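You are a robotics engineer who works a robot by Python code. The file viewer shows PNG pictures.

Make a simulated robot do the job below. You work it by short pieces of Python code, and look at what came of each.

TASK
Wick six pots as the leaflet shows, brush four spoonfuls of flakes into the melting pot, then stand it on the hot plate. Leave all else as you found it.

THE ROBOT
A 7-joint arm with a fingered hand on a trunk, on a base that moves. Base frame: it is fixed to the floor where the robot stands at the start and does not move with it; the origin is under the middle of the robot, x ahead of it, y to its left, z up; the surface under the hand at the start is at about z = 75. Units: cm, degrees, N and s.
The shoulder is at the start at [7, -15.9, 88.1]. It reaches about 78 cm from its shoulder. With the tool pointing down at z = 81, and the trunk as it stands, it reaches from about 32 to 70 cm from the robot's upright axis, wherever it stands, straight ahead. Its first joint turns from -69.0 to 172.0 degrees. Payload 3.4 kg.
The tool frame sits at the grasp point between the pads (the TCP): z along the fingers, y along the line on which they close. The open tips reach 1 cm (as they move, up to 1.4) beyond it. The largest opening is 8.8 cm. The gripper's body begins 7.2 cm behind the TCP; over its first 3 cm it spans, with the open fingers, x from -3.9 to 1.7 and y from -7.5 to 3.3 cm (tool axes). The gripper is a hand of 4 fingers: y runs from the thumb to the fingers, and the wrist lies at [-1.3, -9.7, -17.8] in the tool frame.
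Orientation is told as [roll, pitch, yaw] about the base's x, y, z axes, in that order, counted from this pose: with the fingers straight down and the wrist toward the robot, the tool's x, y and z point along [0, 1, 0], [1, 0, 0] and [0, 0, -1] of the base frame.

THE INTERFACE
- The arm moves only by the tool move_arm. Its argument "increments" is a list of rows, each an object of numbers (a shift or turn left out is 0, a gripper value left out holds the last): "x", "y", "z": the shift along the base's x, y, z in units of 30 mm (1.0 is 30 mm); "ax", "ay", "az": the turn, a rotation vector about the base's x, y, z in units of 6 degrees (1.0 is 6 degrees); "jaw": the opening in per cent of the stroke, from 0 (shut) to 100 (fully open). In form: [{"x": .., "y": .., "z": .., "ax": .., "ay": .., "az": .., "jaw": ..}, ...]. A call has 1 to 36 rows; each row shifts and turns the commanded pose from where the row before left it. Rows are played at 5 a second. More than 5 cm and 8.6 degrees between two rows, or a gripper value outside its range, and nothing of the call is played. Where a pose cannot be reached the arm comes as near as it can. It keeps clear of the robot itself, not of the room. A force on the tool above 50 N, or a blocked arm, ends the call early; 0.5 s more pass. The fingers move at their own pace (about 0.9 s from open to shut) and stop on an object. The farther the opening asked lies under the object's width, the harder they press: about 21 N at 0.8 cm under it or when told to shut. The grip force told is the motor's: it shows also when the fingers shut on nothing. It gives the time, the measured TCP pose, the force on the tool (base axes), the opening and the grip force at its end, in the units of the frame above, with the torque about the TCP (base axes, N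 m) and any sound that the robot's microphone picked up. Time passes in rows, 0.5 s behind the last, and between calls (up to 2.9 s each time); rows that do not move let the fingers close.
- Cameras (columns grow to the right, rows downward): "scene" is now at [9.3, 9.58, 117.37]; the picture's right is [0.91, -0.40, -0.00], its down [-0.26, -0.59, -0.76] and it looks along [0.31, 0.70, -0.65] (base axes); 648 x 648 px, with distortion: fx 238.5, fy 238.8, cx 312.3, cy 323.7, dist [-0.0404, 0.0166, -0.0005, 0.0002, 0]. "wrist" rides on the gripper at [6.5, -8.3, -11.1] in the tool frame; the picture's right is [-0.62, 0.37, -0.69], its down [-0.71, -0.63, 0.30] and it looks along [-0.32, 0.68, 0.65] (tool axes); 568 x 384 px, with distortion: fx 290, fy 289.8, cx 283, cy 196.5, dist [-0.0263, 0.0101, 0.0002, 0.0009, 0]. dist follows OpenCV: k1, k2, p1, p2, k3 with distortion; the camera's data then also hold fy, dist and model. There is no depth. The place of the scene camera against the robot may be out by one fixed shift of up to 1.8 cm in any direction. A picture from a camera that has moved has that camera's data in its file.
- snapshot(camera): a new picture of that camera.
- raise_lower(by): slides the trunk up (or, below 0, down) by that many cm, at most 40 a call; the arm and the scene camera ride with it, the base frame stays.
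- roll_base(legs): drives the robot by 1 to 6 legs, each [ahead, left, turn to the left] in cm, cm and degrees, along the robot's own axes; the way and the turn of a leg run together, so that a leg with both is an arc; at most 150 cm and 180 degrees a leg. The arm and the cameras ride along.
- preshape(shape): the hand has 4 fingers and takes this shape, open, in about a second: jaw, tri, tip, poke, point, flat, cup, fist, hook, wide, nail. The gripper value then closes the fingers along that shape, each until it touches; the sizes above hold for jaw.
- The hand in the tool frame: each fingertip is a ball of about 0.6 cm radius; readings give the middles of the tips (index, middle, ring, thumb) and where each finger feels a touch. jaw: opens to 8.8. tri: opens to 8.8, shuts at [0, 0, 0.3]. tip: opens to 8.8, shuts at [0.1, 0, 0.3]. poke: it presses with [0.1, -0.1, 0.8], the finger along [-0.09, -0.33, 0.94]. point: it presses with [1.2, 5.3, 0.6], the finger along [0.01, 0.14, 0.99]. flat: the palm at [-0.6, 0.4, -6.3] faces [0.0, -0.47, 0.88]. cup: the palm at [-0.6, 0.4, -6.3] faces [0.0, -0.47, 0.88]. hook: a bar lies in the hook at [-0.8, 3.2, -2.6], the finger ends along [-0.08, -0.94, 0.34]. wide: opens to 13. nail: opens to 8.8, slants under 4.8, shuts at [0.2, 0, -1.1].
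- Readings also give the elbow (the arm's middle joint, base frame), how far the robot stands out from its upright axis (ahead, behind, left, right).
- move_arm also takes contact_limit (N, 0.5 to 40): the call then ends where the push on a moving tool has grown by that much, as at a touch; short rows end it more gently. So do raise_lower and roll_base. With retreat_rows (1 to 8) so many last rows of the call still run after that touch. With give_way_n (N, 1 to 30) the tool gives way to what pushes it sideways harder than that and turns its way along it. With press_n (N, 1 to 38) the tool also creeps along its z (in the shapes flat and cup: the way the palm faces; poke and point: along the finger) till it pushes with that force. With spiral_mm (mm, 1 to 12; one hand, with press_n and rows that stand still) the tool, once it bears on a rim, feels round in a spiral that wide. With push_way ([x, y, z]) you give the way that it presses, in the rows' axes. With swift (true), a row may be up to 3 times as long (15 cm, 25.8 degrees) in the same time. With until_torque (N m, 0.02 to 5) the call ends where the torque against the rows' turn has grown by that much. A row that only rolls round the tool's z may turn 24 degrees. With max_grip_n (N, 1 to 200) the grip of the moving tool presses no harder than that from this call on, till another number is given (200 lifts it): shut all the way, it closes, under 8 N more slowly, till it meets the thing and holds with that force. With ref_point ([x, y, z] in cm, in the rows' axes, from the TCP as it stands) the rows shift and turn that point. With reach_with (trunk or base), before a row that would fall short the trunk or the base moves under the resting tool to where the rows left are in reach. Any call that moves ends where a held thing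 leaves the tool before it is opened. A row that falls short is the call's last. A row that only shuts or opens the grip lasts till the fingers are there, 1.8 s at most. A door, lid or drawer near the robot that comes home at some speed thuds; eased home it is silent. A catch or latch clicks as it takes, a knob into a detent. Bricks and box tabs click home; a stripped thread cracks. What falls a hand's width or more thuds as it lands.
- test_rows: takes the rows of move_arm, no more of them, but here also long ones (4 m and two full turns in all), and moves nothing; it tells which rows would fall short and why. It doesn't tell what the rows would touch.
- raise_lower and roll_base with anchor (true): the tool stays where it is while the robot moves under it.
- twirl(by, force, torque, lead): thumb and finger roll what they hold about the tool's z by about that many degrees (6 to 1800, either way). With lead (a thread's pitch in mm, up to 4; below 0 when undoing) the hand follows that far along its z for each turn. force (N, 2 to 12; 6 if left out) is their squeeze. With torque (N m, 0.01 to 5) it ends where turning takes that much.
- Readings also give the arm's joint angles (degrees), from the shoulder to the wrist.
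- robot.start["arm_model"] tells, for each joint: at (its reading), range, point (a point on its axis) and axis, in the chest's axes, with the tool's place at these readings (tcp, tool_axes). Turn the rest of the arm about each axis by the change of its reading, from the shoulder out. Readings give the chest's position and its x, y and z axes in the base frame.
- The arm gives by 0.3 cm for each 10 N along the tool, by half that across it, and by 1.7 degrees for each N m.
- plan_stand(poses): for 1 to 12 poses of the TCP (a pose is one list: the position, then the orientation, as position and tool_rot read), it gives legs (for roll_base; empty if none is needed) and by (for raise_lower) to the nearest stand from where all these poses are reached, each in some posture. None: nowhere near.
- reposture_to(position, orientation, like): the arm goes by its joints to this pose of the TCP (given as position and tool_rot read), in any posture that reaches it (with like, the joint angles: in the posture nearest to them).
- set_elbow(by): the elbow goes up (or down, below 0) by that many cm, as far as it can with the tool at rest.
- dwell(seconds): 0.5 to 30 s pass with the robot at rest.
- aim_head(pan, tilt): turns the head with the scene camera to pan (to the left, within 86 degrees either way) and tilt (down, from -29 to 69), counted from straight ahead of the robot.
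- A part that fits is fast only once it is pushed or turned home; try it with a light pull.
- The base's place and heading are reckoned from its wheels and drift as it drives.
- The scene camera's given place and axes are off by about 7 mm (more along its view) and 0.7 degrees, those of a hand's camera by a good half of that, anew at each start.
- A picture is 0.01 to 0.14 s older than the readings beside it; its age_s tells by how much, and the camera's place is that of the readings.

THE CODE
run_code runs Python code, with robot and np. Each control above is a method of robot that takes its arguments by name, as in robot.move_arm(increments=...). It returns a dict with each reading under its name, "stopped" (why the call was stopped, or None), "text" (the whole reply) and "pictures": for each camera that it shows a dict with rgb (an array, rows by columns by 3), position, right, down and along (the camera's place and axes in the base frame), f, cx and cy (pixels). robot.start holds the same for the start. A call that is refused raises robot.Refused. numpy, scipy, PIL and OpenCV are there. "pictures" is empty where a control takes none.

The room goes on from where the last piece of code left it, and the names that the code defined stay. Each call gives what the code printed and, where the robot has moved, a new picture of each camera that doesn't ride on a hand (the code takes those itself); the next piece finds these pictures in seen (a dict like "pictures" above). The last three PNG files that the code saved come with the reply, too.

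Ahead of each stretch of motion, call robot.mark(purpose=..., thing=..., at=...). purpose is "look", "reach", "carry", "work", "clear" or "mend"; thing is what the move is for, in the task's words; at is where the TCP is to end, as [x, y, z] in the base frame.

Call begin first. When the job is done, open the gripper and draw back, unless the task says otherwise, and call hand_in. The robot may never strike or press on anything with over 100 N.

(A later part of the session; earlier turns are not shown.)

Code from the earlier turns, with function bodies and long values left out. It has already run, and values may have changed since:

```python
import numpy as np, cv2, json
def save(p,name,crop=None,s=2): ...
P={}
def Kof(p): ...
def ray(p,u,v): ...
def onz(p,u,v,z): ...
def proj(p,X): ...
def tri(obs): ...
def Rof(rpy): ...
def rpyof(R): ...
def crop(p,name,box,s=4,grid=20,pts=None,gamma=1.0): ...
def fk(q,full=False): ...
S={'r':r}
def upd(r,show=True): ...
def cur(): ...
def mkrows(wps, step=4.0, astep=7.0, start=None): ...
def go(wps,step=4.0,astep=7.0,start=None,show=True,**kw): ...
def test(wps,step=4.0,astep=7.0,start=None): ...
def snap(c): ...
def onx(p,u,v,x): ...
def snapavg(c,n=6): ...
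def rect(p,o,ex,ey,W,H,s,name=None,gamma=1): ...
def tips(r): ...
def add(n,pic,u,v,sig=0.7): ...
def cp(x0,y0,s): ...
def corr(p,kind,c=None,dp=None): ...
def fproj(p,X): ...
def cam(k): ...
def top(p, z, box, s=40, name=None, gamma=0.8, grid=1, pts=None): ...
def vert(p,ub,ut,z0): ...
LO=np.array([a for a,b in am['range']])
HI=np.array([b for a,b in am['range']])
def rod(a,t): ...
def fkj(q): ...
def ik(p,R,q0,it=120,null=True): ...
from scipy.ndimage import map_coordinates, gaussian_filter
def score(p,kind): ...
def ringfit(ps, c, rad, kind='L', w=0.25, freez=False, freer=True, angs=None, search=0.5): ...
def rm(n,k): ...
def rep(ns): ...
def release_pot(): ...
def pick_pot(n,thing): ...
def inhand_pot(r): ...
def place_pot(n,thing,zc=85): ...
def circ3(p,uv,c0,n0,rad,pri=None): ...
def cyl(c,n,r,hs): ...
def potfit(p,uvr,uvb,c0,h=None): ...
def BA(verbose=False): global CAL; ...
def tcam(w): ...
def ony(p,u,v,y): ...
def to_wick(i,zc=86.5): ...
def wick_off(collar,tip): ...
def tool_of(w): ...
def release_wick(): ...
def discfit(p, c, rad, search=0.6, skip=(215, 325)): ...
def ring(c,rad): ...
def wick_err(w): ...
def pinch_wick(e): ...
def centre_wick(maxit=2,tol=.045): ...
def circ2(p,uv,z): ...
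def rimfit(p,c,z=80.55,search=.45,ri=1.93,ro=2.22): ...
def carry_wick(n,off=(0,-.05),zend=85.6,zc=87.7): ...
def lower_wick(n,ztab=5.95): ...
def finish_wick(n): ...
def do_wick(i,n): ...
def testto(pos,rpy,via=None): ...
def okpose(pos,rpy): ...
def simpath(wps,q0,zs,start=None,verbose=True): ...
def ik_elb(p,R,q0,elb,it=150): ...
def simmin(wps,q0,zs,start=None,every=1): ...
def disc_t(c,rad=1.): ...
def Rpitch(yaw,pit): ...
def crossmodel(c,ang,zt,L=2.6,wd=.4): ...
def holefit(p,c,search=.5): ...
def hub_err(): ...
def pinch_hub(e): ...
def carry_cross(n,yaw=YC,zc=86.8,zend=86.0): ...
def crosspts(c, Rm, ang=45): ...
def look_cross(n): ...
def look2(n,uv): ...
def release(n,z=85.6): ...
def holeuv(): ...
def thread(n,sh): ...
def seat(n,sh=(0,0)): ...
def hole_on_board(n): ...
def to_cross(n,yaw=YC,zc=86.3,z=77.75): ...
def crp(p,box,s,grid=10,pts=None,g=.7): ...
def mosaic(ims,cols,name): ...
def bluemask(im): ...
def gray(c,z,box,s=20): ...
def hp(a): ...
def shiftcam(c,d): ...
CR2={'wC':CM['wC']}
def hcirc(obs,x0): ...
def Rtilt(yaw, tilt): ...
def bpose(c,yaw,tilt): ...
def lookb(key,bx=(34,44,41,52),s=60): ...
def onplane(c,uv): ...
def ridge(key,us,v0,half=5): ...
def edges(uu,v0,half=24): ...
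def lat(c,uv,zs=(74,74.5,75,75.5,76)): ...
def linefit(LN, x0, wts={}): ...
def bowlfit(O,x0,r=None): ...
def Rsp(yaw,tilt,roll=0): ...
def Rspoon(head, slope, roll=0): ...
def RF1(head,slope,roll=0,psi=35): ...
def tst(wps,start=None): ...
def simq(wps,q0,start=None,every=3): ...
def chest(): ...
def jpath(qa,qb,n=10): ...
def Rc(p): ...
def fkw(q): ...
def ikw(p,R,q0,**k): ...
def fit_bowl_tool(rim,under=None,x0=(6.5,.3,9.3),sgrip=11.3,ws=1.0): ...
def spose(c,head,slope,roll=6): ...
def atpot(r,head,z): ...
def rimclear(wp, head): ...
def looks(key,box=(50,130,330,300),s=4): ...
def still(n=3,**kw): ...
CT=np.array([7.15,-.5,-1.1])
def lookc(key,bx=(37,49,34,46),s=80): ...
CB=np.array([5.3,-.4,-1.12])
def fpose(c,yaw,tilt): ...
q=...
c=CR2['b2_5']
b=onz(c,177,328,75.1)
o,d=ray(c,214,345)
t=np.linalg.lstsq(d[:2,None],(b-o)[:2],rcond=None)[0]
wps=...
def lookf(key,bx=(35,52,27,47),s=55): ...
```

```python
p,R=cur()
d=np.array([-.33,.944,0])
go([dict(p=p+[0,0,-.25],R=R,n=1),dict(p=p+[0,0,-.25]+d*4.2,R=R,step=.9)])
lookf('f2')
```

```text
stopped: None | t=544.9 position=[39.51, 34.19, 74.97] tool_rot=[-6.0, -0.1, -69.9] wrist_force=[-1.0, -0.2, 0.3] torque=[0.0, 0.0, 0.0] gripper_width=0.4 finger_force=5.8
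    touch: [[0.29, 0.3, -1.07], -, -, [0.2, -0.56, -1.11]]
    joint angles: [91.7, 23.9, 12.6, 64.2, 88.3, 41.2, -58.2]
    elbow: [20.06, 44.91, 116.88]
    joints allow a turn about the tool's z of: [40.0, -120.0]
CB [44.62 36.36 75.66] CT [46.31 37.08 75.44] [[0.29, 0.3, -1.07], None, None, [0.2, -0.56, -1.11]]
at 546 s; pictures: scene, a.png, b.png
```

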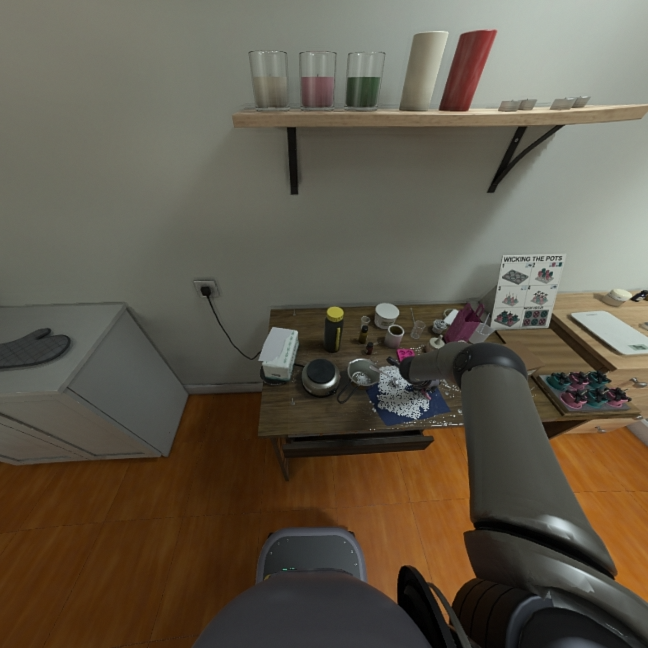

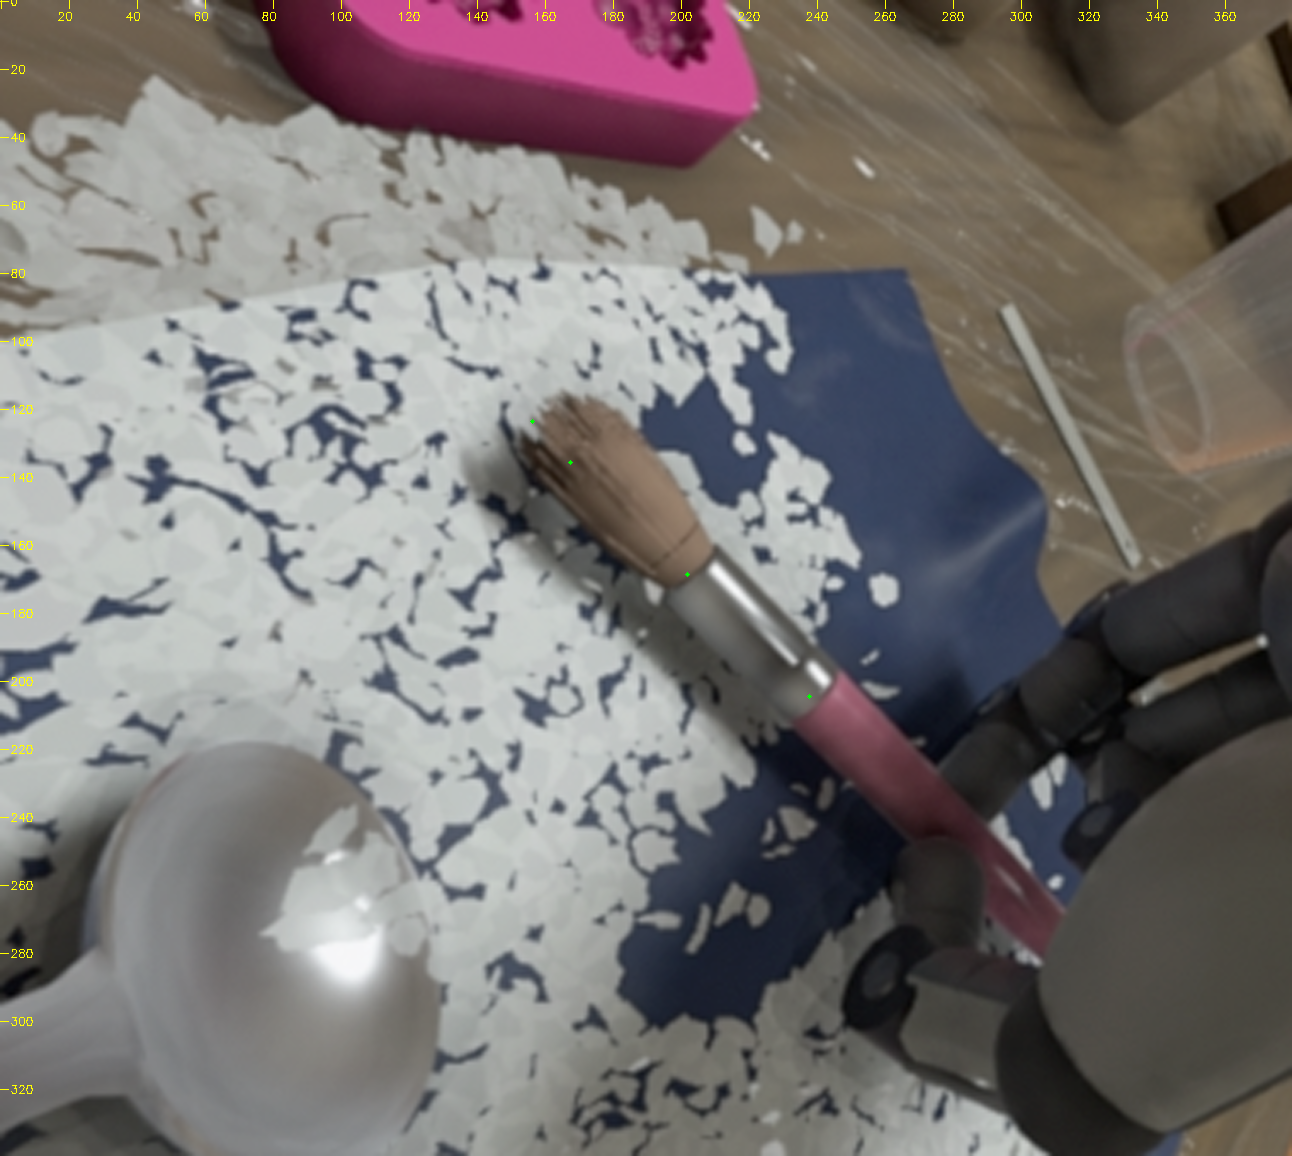

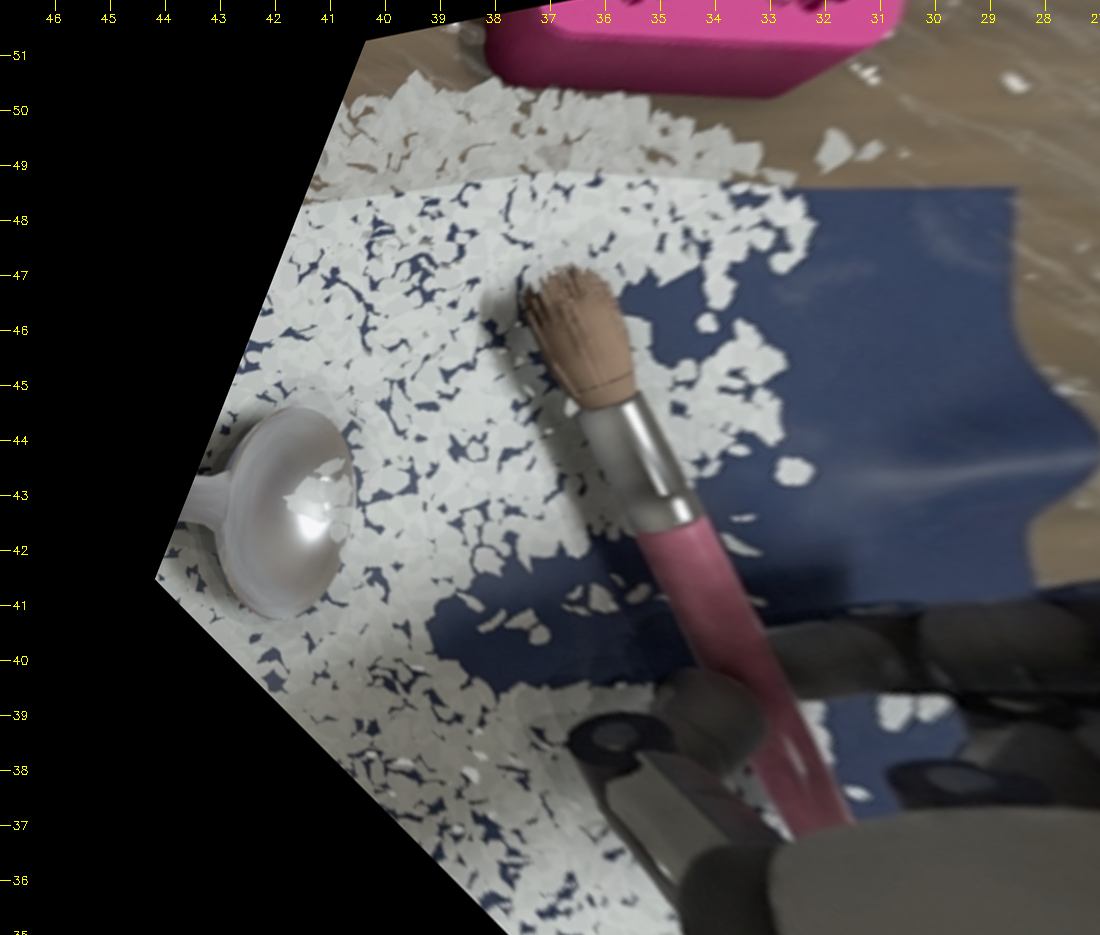

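```python
ims=[crp(P['b2_5'],(130,85,210,215),7,10),crp(P['n1'],(115,140,225,240),7,10),crp(P['n2'],(145,105,260,220),7,10),crp(P['n3'],(145,105,260,220),7,10)]
mosaic(ims,2,'a.png')
crop(P['f2'],'b.png',(145,105,260,220),9,10,None,.7)
crop(P['f2'],'c.png',(20,205,150,345),8,10,None,1.5)
```

```text
at 546 s; pictures: a.png, b.png, c.png
```

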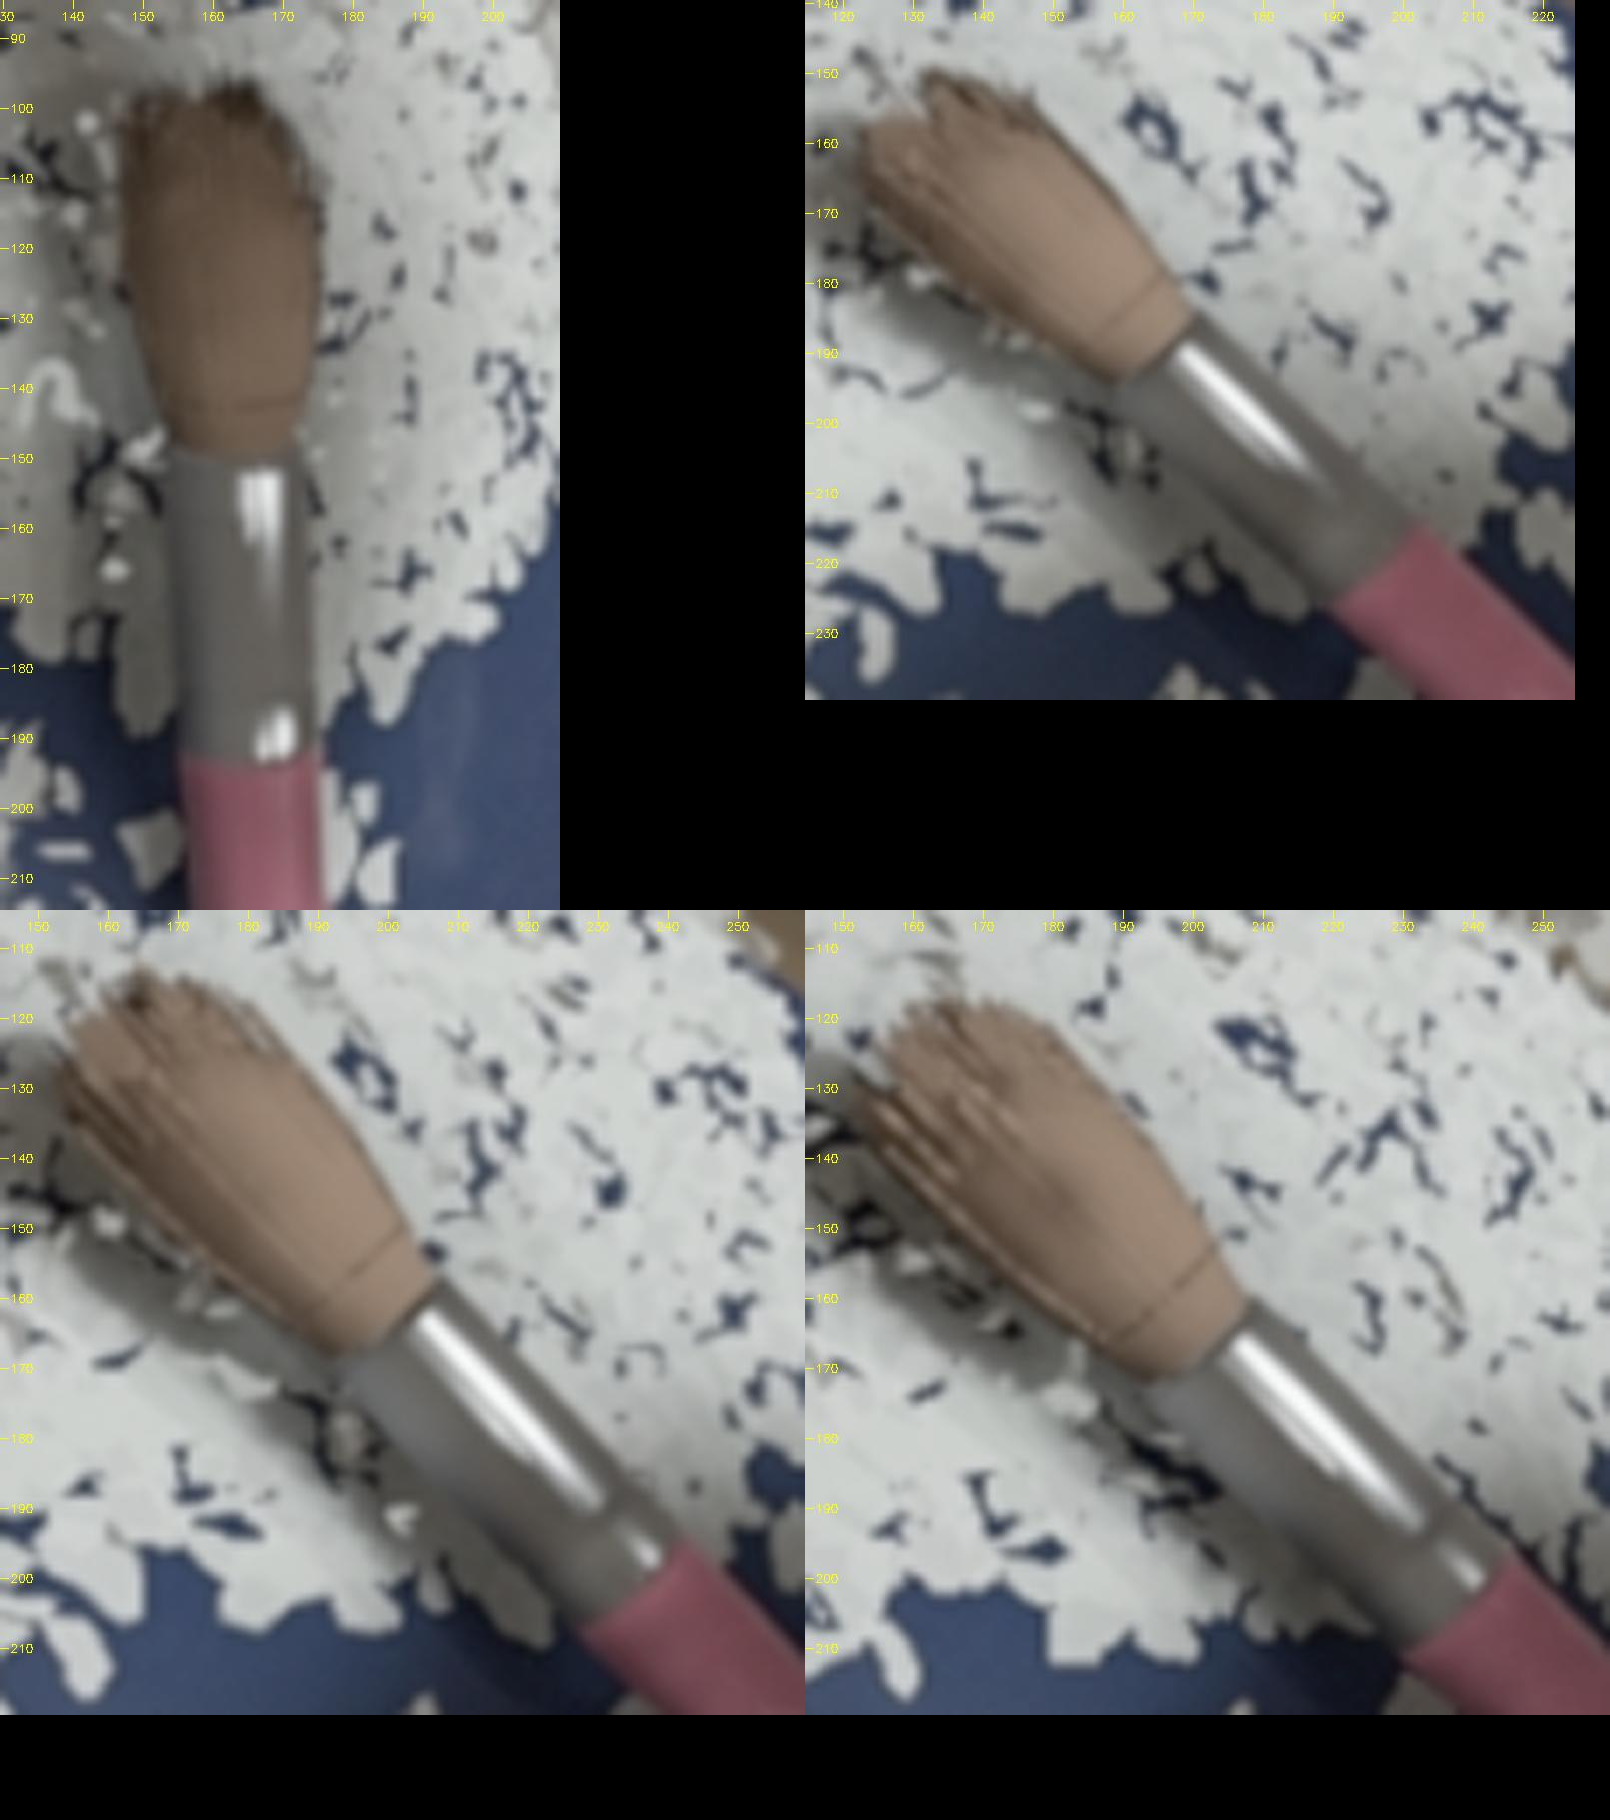

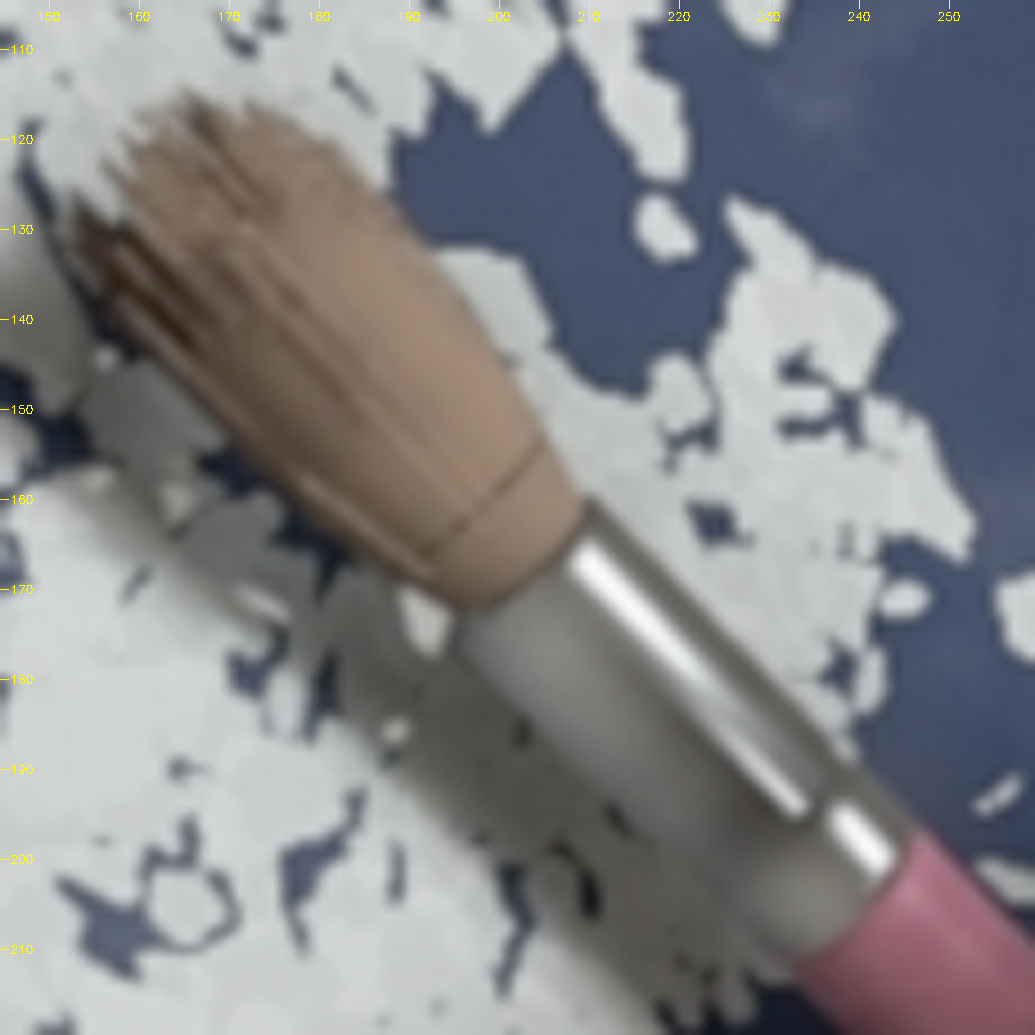

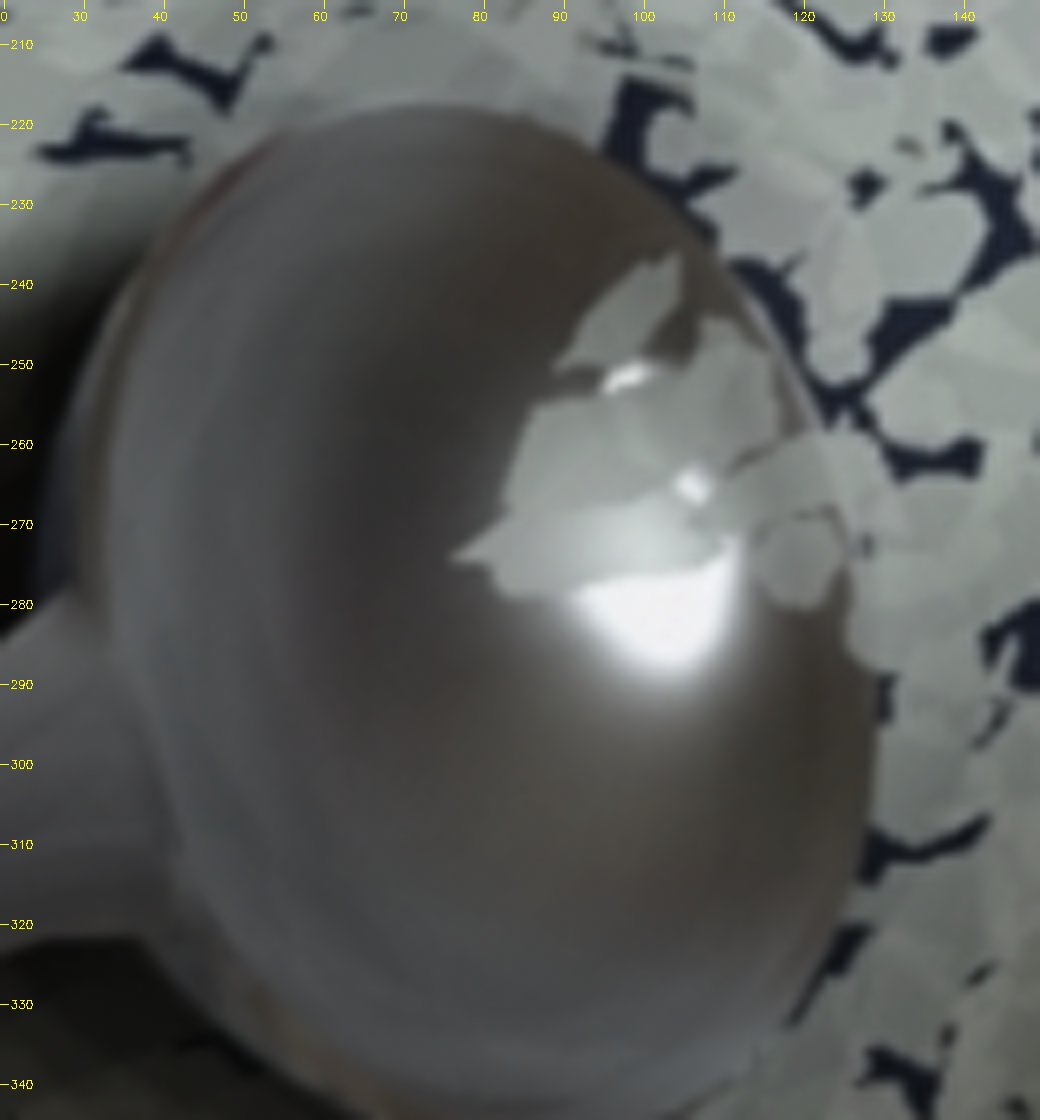

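```python
A_,e=tri([(CR2['b2_5'],163,148),(CR2['n1'],164,189.5),(CR2['n2'],199.5,162.8)]);print(A_,e)
B_,e=tri([(CR2['b2_5'],165.3,192),(CR2['n1'],196,220),(CR2['n2'],234.7,200.8)]);print(B_,e)
F_,e=tri([(CR2['b2_5'],184,180),(CR2['n1'],229,220),(CR2['n2'],264,203)]);print(F_,e)
pt,Rt=tool_of(P['n2']);print(Rt.T@(A_-pt),Rt.T@(B_-pt))
# widths -> distance
for k,a,b in(('n2',(227.3,207.3),(242,194.3)),('n3',(230,211.5),(244.6,196.3)),('f2',(232.6,212),(246.3,196.8))):
    t=tcam(P[k]);o,d1_=ray(t,*a);o,d2_=ray(t,*b);ang=np.arccos(d1_@d2_);print(k,ang, np.linalg.norm(Rt.T@(B_-pt)-o)*ang)
```

```text
[43.67 37.34 75.75] [array([ 1.5, -0.8]), array([0.7, 0.1]), array([-1.5,  1.7])]
[42.74 35.22 75.6 ] [array([ 1.7, -1.4]), array([0.5, 0.4]), array([-1.1,  1.9])]
[44.69 32.54 73.99] [array([-2.9, 13.7]), array([-2.5, -7.4]), array([-3.7, -5.6])]
[ 5.51 -0.26 -0.94] [ 3.2  -0.17 -0.8 ]
n2 0.06629188808883975 0.8866036147948085
n3 0.0713352384543342 0.9540545924880638
f2 0.06938153721437604 0.9279253234098518
at 546 s; pictures: none, as the robot has not moved
```

```python
def sweep(ka,kb,pts,zs,half=1.2,s=20):
    a=corr(P[ka],'w');b=corr(P[kb],'w');out_=[]
    for (x,y) in pts:
        best=[]
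        for z in zs:
            ia=top(a,z,(x-half,x+half,y-half,y+half),s,None,1,0).mean(2).astype(np.float32)
            ib=top(b,z,(x-half-.15,x+half+.15,y-half-.15,y+half+.15),s,None,1,0).mean(2).astype(np.float32)
            ia-=gaussian_filter(ia,6);ib-=gaussian_filter(ib,6)
            m=cv2.matchTemplate(ib,ia,cv2.TM_CCOEFF_NORMED);c0=m.shape[0]//2
            best.append(m[c0-1:c0+2,c0-1:c0+2].max())
        i=int(np.argmax(best));out_.append((x,y,round(float(zs[i]),2),round(float(best[i]),2)))
    return out_
zs=np.arange(74.4,77.6,.05)
pts=[(x,y) for x in(38.5,40.5,42.5,44.5,46.5) for y in(37,39,41,43,45)]
for pr in(('wD','wE'),('wB','wD')):
    o=sweep(*pr,pts,zs);print(pr)
    for i in range(5):print(o[i*5:i*5+5])
top(corr(P['wB'],'w'),75.3,(34,52,30,50),45,'a.png',1.2);top(corr(P['wD'],'w'),75.3,(34,52,30,50),45,'b.png',1.2)
```

```text
('wD', 'wE')
[(38.5, 37, 74.55, 0.18), (38.5, 39, 74.8, 0.15), (38.5, 41, 76.5, 0.13), (38.5, 43, 77.55, 0.05), (38.5, 45, 74.4, 0.15)]
[(40.5, 37, 74.4, 0.33), (40.5, 39, 76.55, 0.22), (40.5, 41, 75.0, 0.15), (40.5, 43, 75.7, 0.13), (40.5, 45, 74.4, 0.28)]
[(42.5, 37, 76.45, 0.37), (42.5, 39, 75.8, 0.33), (42.5, 41, 77.55, 0.1), (42.5, 43, 77.15, 0.11), (42.5, 45, 74.4, 0.15)]
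[(44.5, 37, 74.8, 0.13), (44.5, 39, 75.7, 0.17), (44.5, 41, 75.85, 0.05), (44.5, 43, 76.35, 0.21), (44.5, 45, 74.4, 0.25)]
[(46.5, 37, 74.4, 0.07), (46.5, 39, 74.7, 0.19), (46.5, 41, 77.55, 0.11), (46.5, 43, 75.1, 0.11), (46.5, 45, 74.4, 0.18)]
('wB', 'wD')
[(38.5, 37, 75.1, 0.41), (38.5, 39, 75.2, 0.64), (38.5, 41, 75.05, 0.27), (38.5, 43, 74.4, 1.0), (38.5, 45, 74.4, 1.0)]
[(40.5, 37, 75.25, 0.16), (40.5, 39, 75.2, 0.14), (40.5, 41, 75.05, 0.16), (40.5, 43, 75.55, 0.18), (40.5, 45, 74.4, 1.0)]
[(42.5, 37, 75.95, 0.34), (42.5, 39, 76.05, 0.29), (42.5, 41, 75.75, 0.18), (42.5, 43, 75.3, 0.18), (42.5, 45, 75.35, 0.21)]
[(44.5, 37, 75.25, 0.64), (44.5, 39, 75.15, 0.33), (44.5, 41, 75.4, 0.18), (44.5, 43, 75.3, 0.48), (44.5, 45, 75.25, 0.58)]
[(46.5, 37, 75.2, 0.81), (46.5, 39, 75.3, 0.51), (46.5, 41, 75.3, 0.7), (46.5, 43, 75.2, 0.71), (46.5, 45, 75.25, 0.86)]
at 546 s; pictures: a.png, b.png
```

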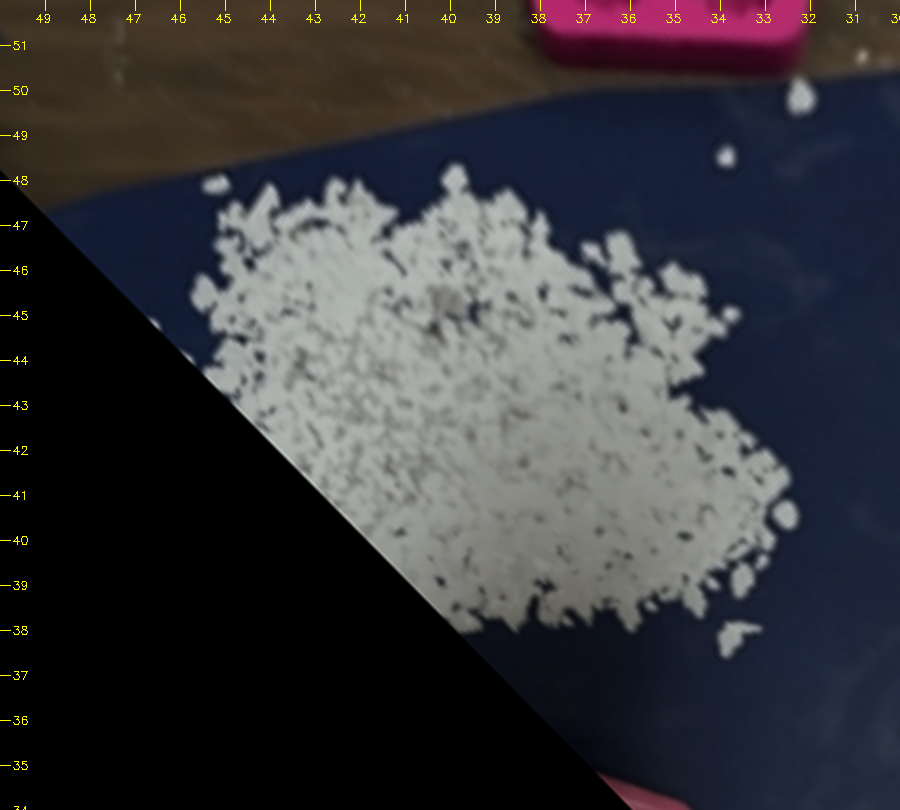

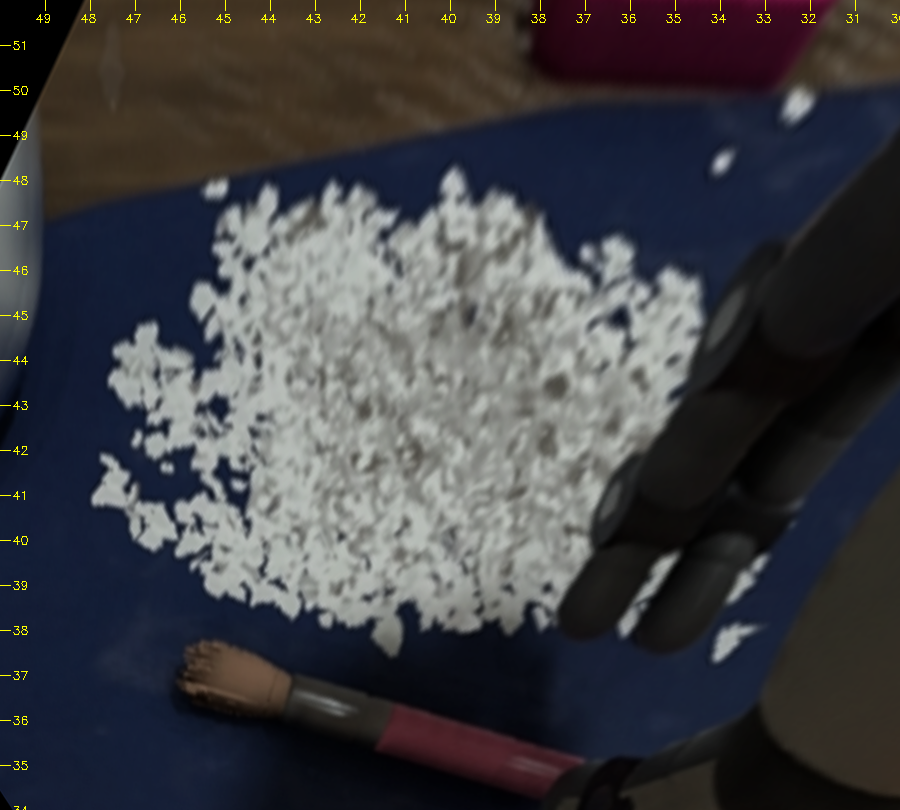

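```python
p,R=cur()
piv=np.array([.3,-.15,-1.12]);Rn=Rtilt(-70,13.5);pn=p+R@piv-Rn@piv
d=np.array([-.33,.944,0])
go([dict(p=pn,R=Rn,n=2),dict(p=pn+d*2.0,R=Rn,step=.7)])
lookf('f3',(36,50,32,46),70)
```

```text
stopped: None | t=550.0 position=[38.81, 35.86, 75.12] tool_rot=[-13.5, 0.4, -70.0] wrist_force=[0.1, -0.9, -0.3] torque=[0.01, -0.01, 0.01] gripper_width=0.4 finger_force=6.1
    touch: [[0.3, 0.31, -1.16], -, -, [0.35, -0.58, -1.09]]
    joint angles: [90.1, 21.2, 15.5, 61.3, 94.2, 49.4, -66.7]
    elbow: [20.36, 46.37, 116.25]
    joints allow a turn about the tool's z of: [30.0, -120.0]
CB [43.87 38.12 74.9 ] CT [45.52 38.83 74.45] [[0.3, 0.31, -1.16], None, None, [0.35, -0.58, -1.09]]
at 551 s; pictures: scene, a.png, b.png
```

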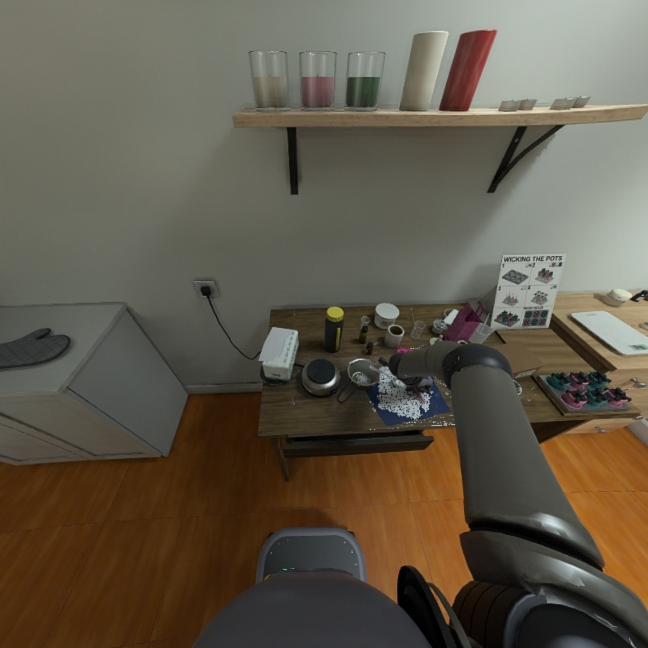

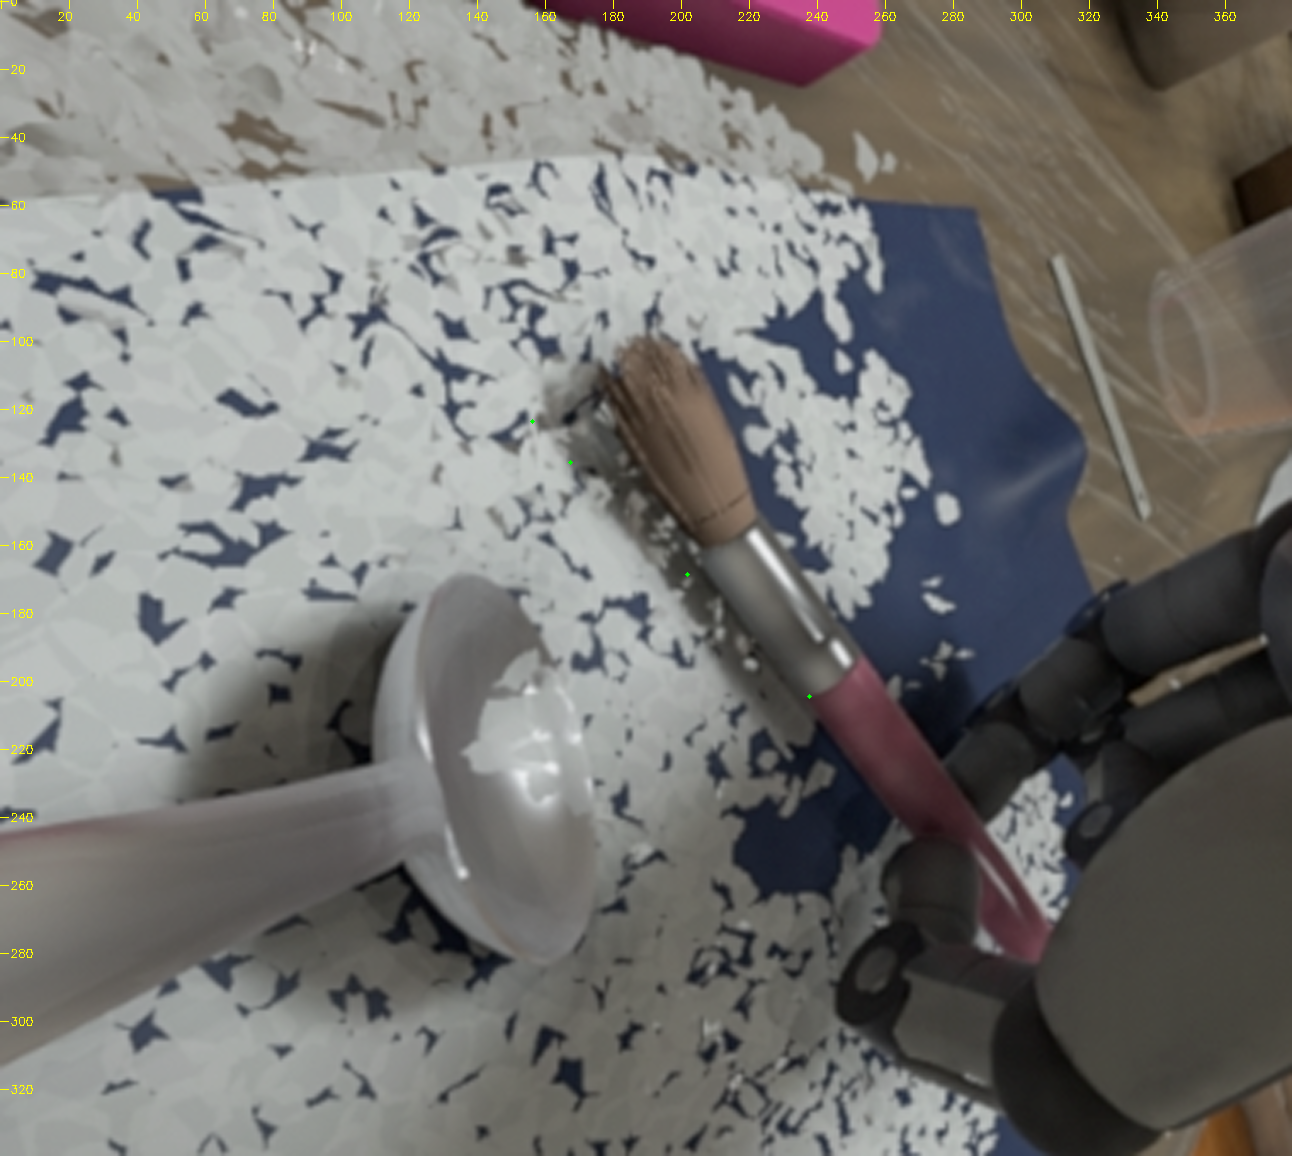

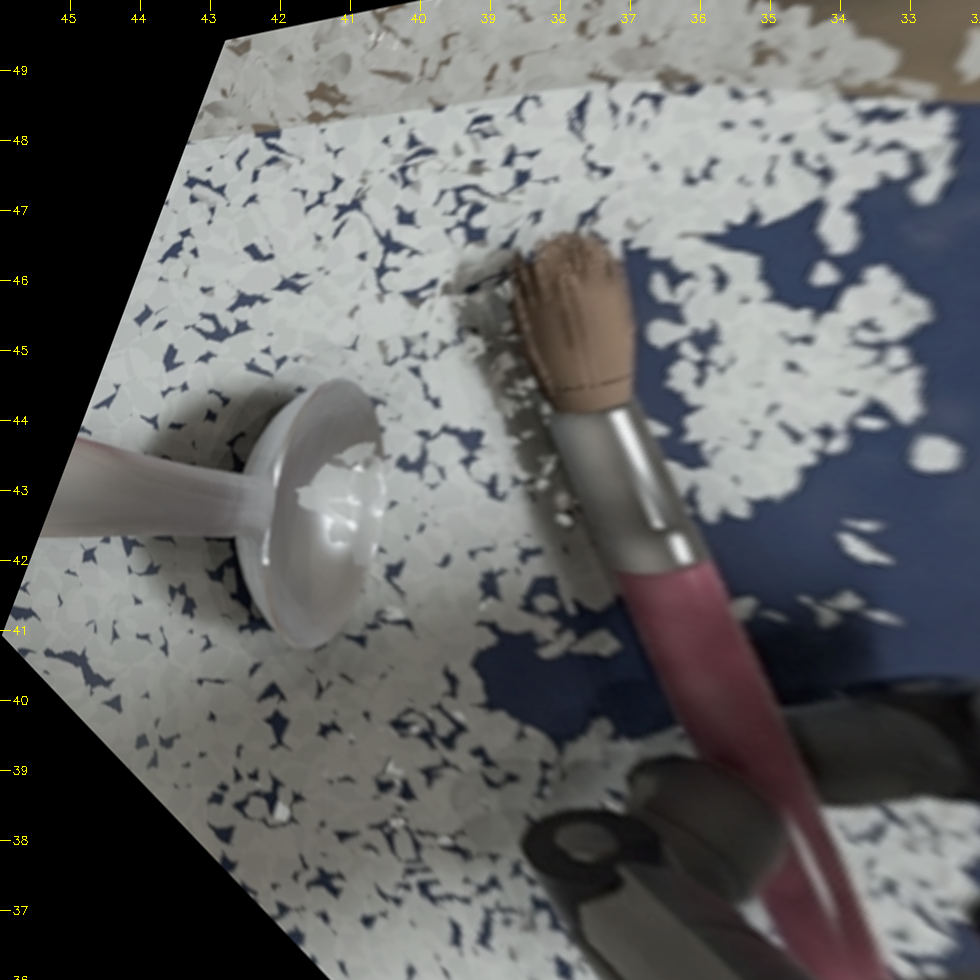

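```python
p,R=cur();cb=p+R@CB;print(cb)
wps=[dict(**fpose([43.2,39.95,cb[2]-.05],-84,13.5),step=.6,astep=3)]
print(test(wps)['every row is in reach'])
go(wps)
lookf('f4',(36,50,32,46),70)
```

```text
[43.76 38.09 74.97]
6 every row is in reach
fingertips at the last pose, as now bent (base frame): [[38.4, 38.4, 76.0], [38.3, 39.2, 79.9], [36.9, 39.3, 80.9], [38.2, 40.1, 76.1]]

stopped: None | t=555.6 position=[37.81, 39.01, 74.87] tool_rot=[-13.8, 0.0, -84.1] wrist_force=[1.0, 0.0, 0.3] torque=[0.01, -0.04, -0.02] gripper_width=0.4 finger_force=6.2
    touch: [[0.27, 0.15, -1.14], -, -, [0.2, -0.67, -1.04]]
    joint angles: [87.6, 18.3, 19.8, 57.1, 102.5, 59.7, -61.0]
    elbow: [20.94, 47.88, 115.08]
    joints allow a turn about the tool's z of: [20.0, -140.0]
CB [43.39 39.82 74.71] CT [45.16 40.1  74.26] [[0.27, 0.15, -1.14], None, None, [0.2, -0.67, -1.04]]
at 556 s; pictures: scene, a.png, b.png
```

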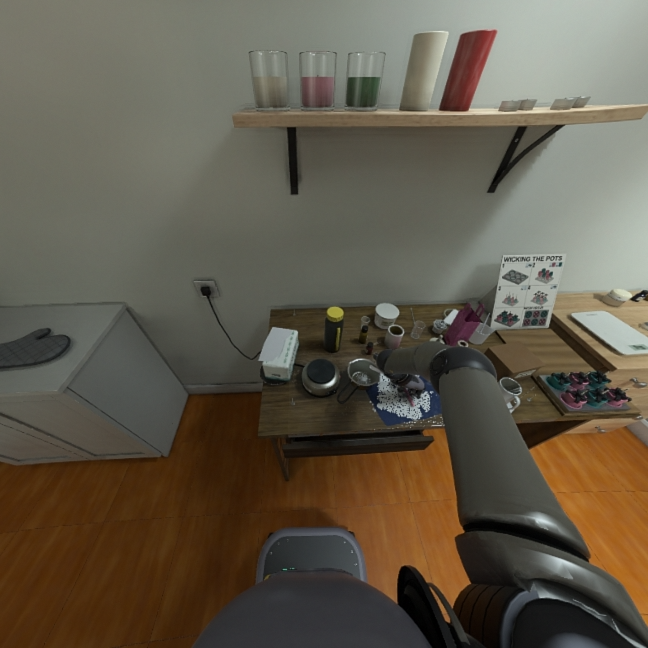

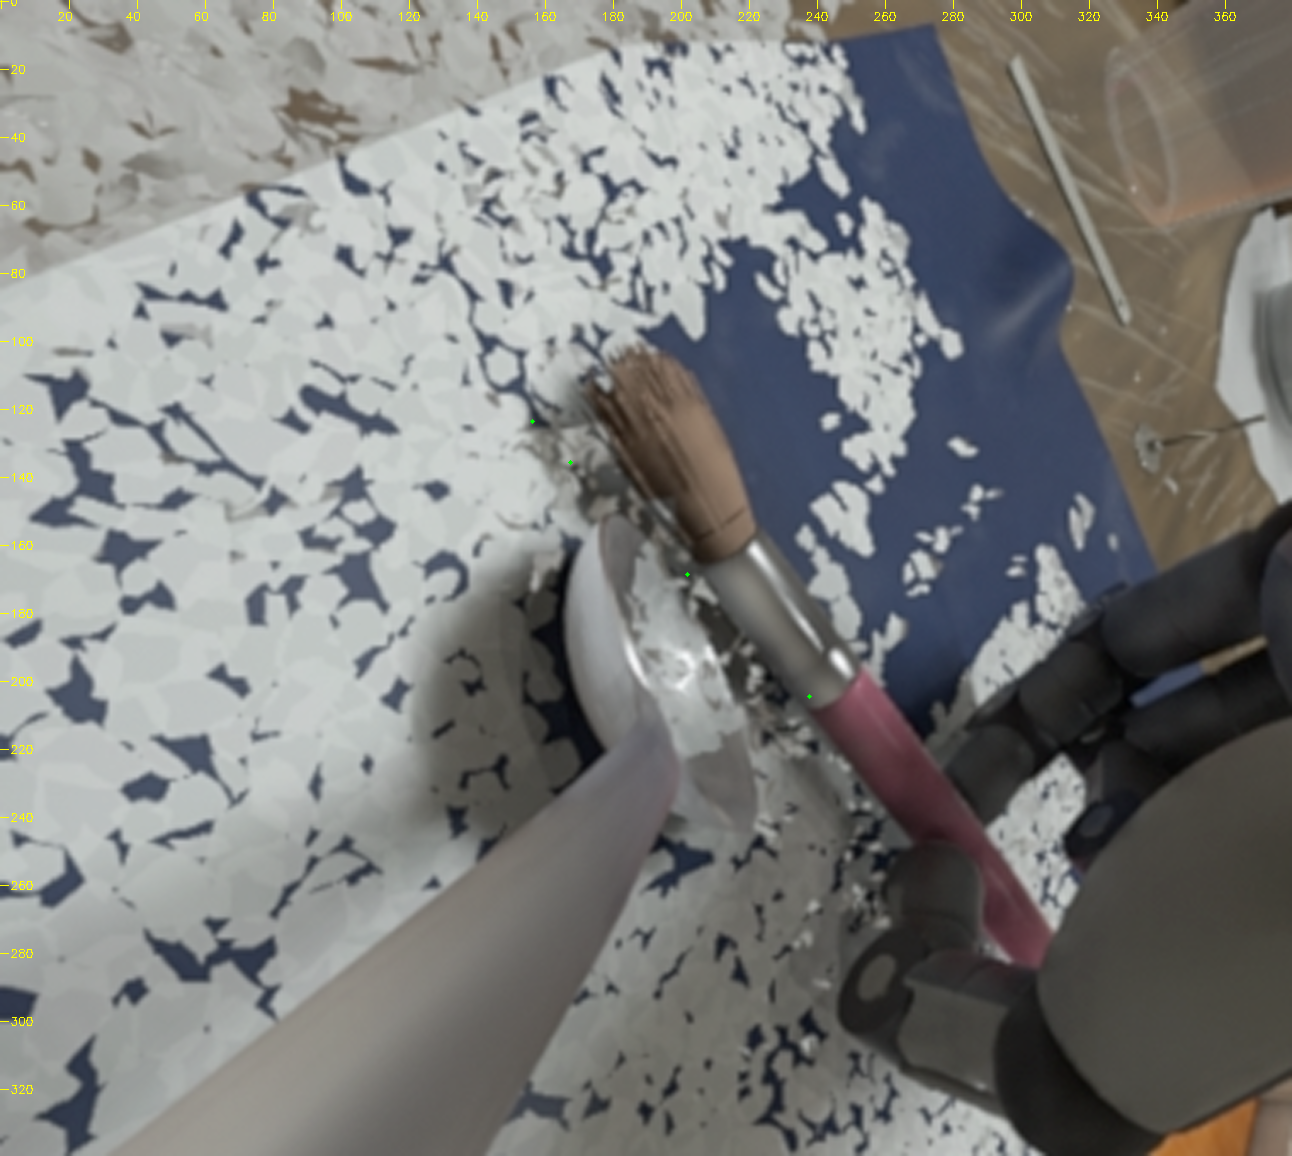

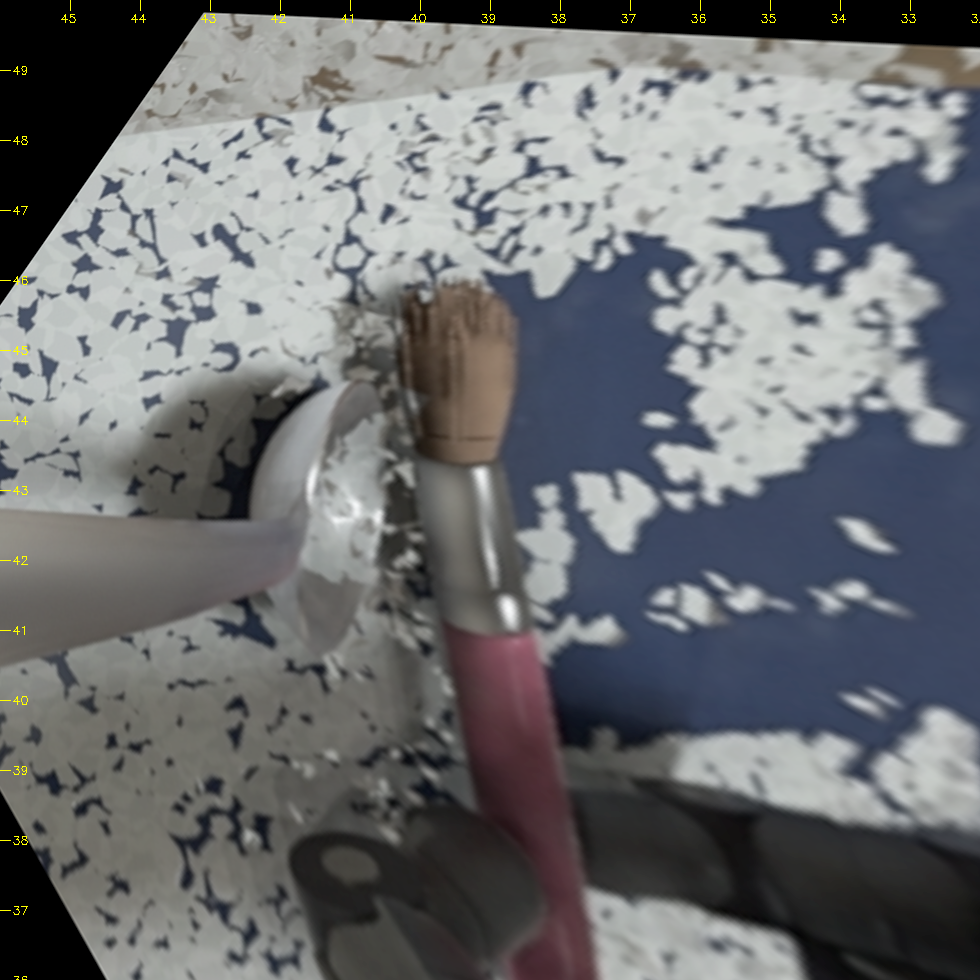

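```python
CW=np.array([6.2,-.45,-1.12])
def wpose(c,yaw,tilt):
    Rq=Rtilt(yaw,tilt);return dict(p=list(np.array(c)-Rq@CW),R=Rq)
p,R=cur();cw_=p+R@CW;print(cw_)
wps=[dict(**wpose([cw_[0],cw_[1]-.3,76.3],-82,9),step=.9),dict(**wpose([44.5,36.6,76.8],-74,8),step=2)]
go(wps)
lookf('f5',(36,50,32,46),70)
crop(P['f5'],'c.png',(10,170,170,340),7,10,None,1.4)
```

```text
[44.02 40.1  74.48]
stopped: None | t=560.6 position=[38.7, 34.47, 76.68] tool_rot=[-7.7, -0.3, -74.0] wrist_force=[-0.4, 0.0, 0.2] torque=[0.04, 0.03, -0.01] gripper_width=0.4 finger_force=6.1
    touch: [[0.35, 0.24, -1.15], -, -, [0.14, -0.63, -1.17]]
    joint angles: [95.4, 24.5, 13.3, 68.3, 90.3, 46.3, -57.4]
    elbow: [19.79, 44.57, 118.59]
    joints allow a turn about the tool's z of: [40.0, -130.0]
CB [43.66 36.31 77.24] CT [45.39 36.91 76.97] [[0.35, 0.24, -1.15], None, None, [0.14, -0.63, -1.17]]
at 561 s; pictures: scene, a.png, b.png, c.png
```

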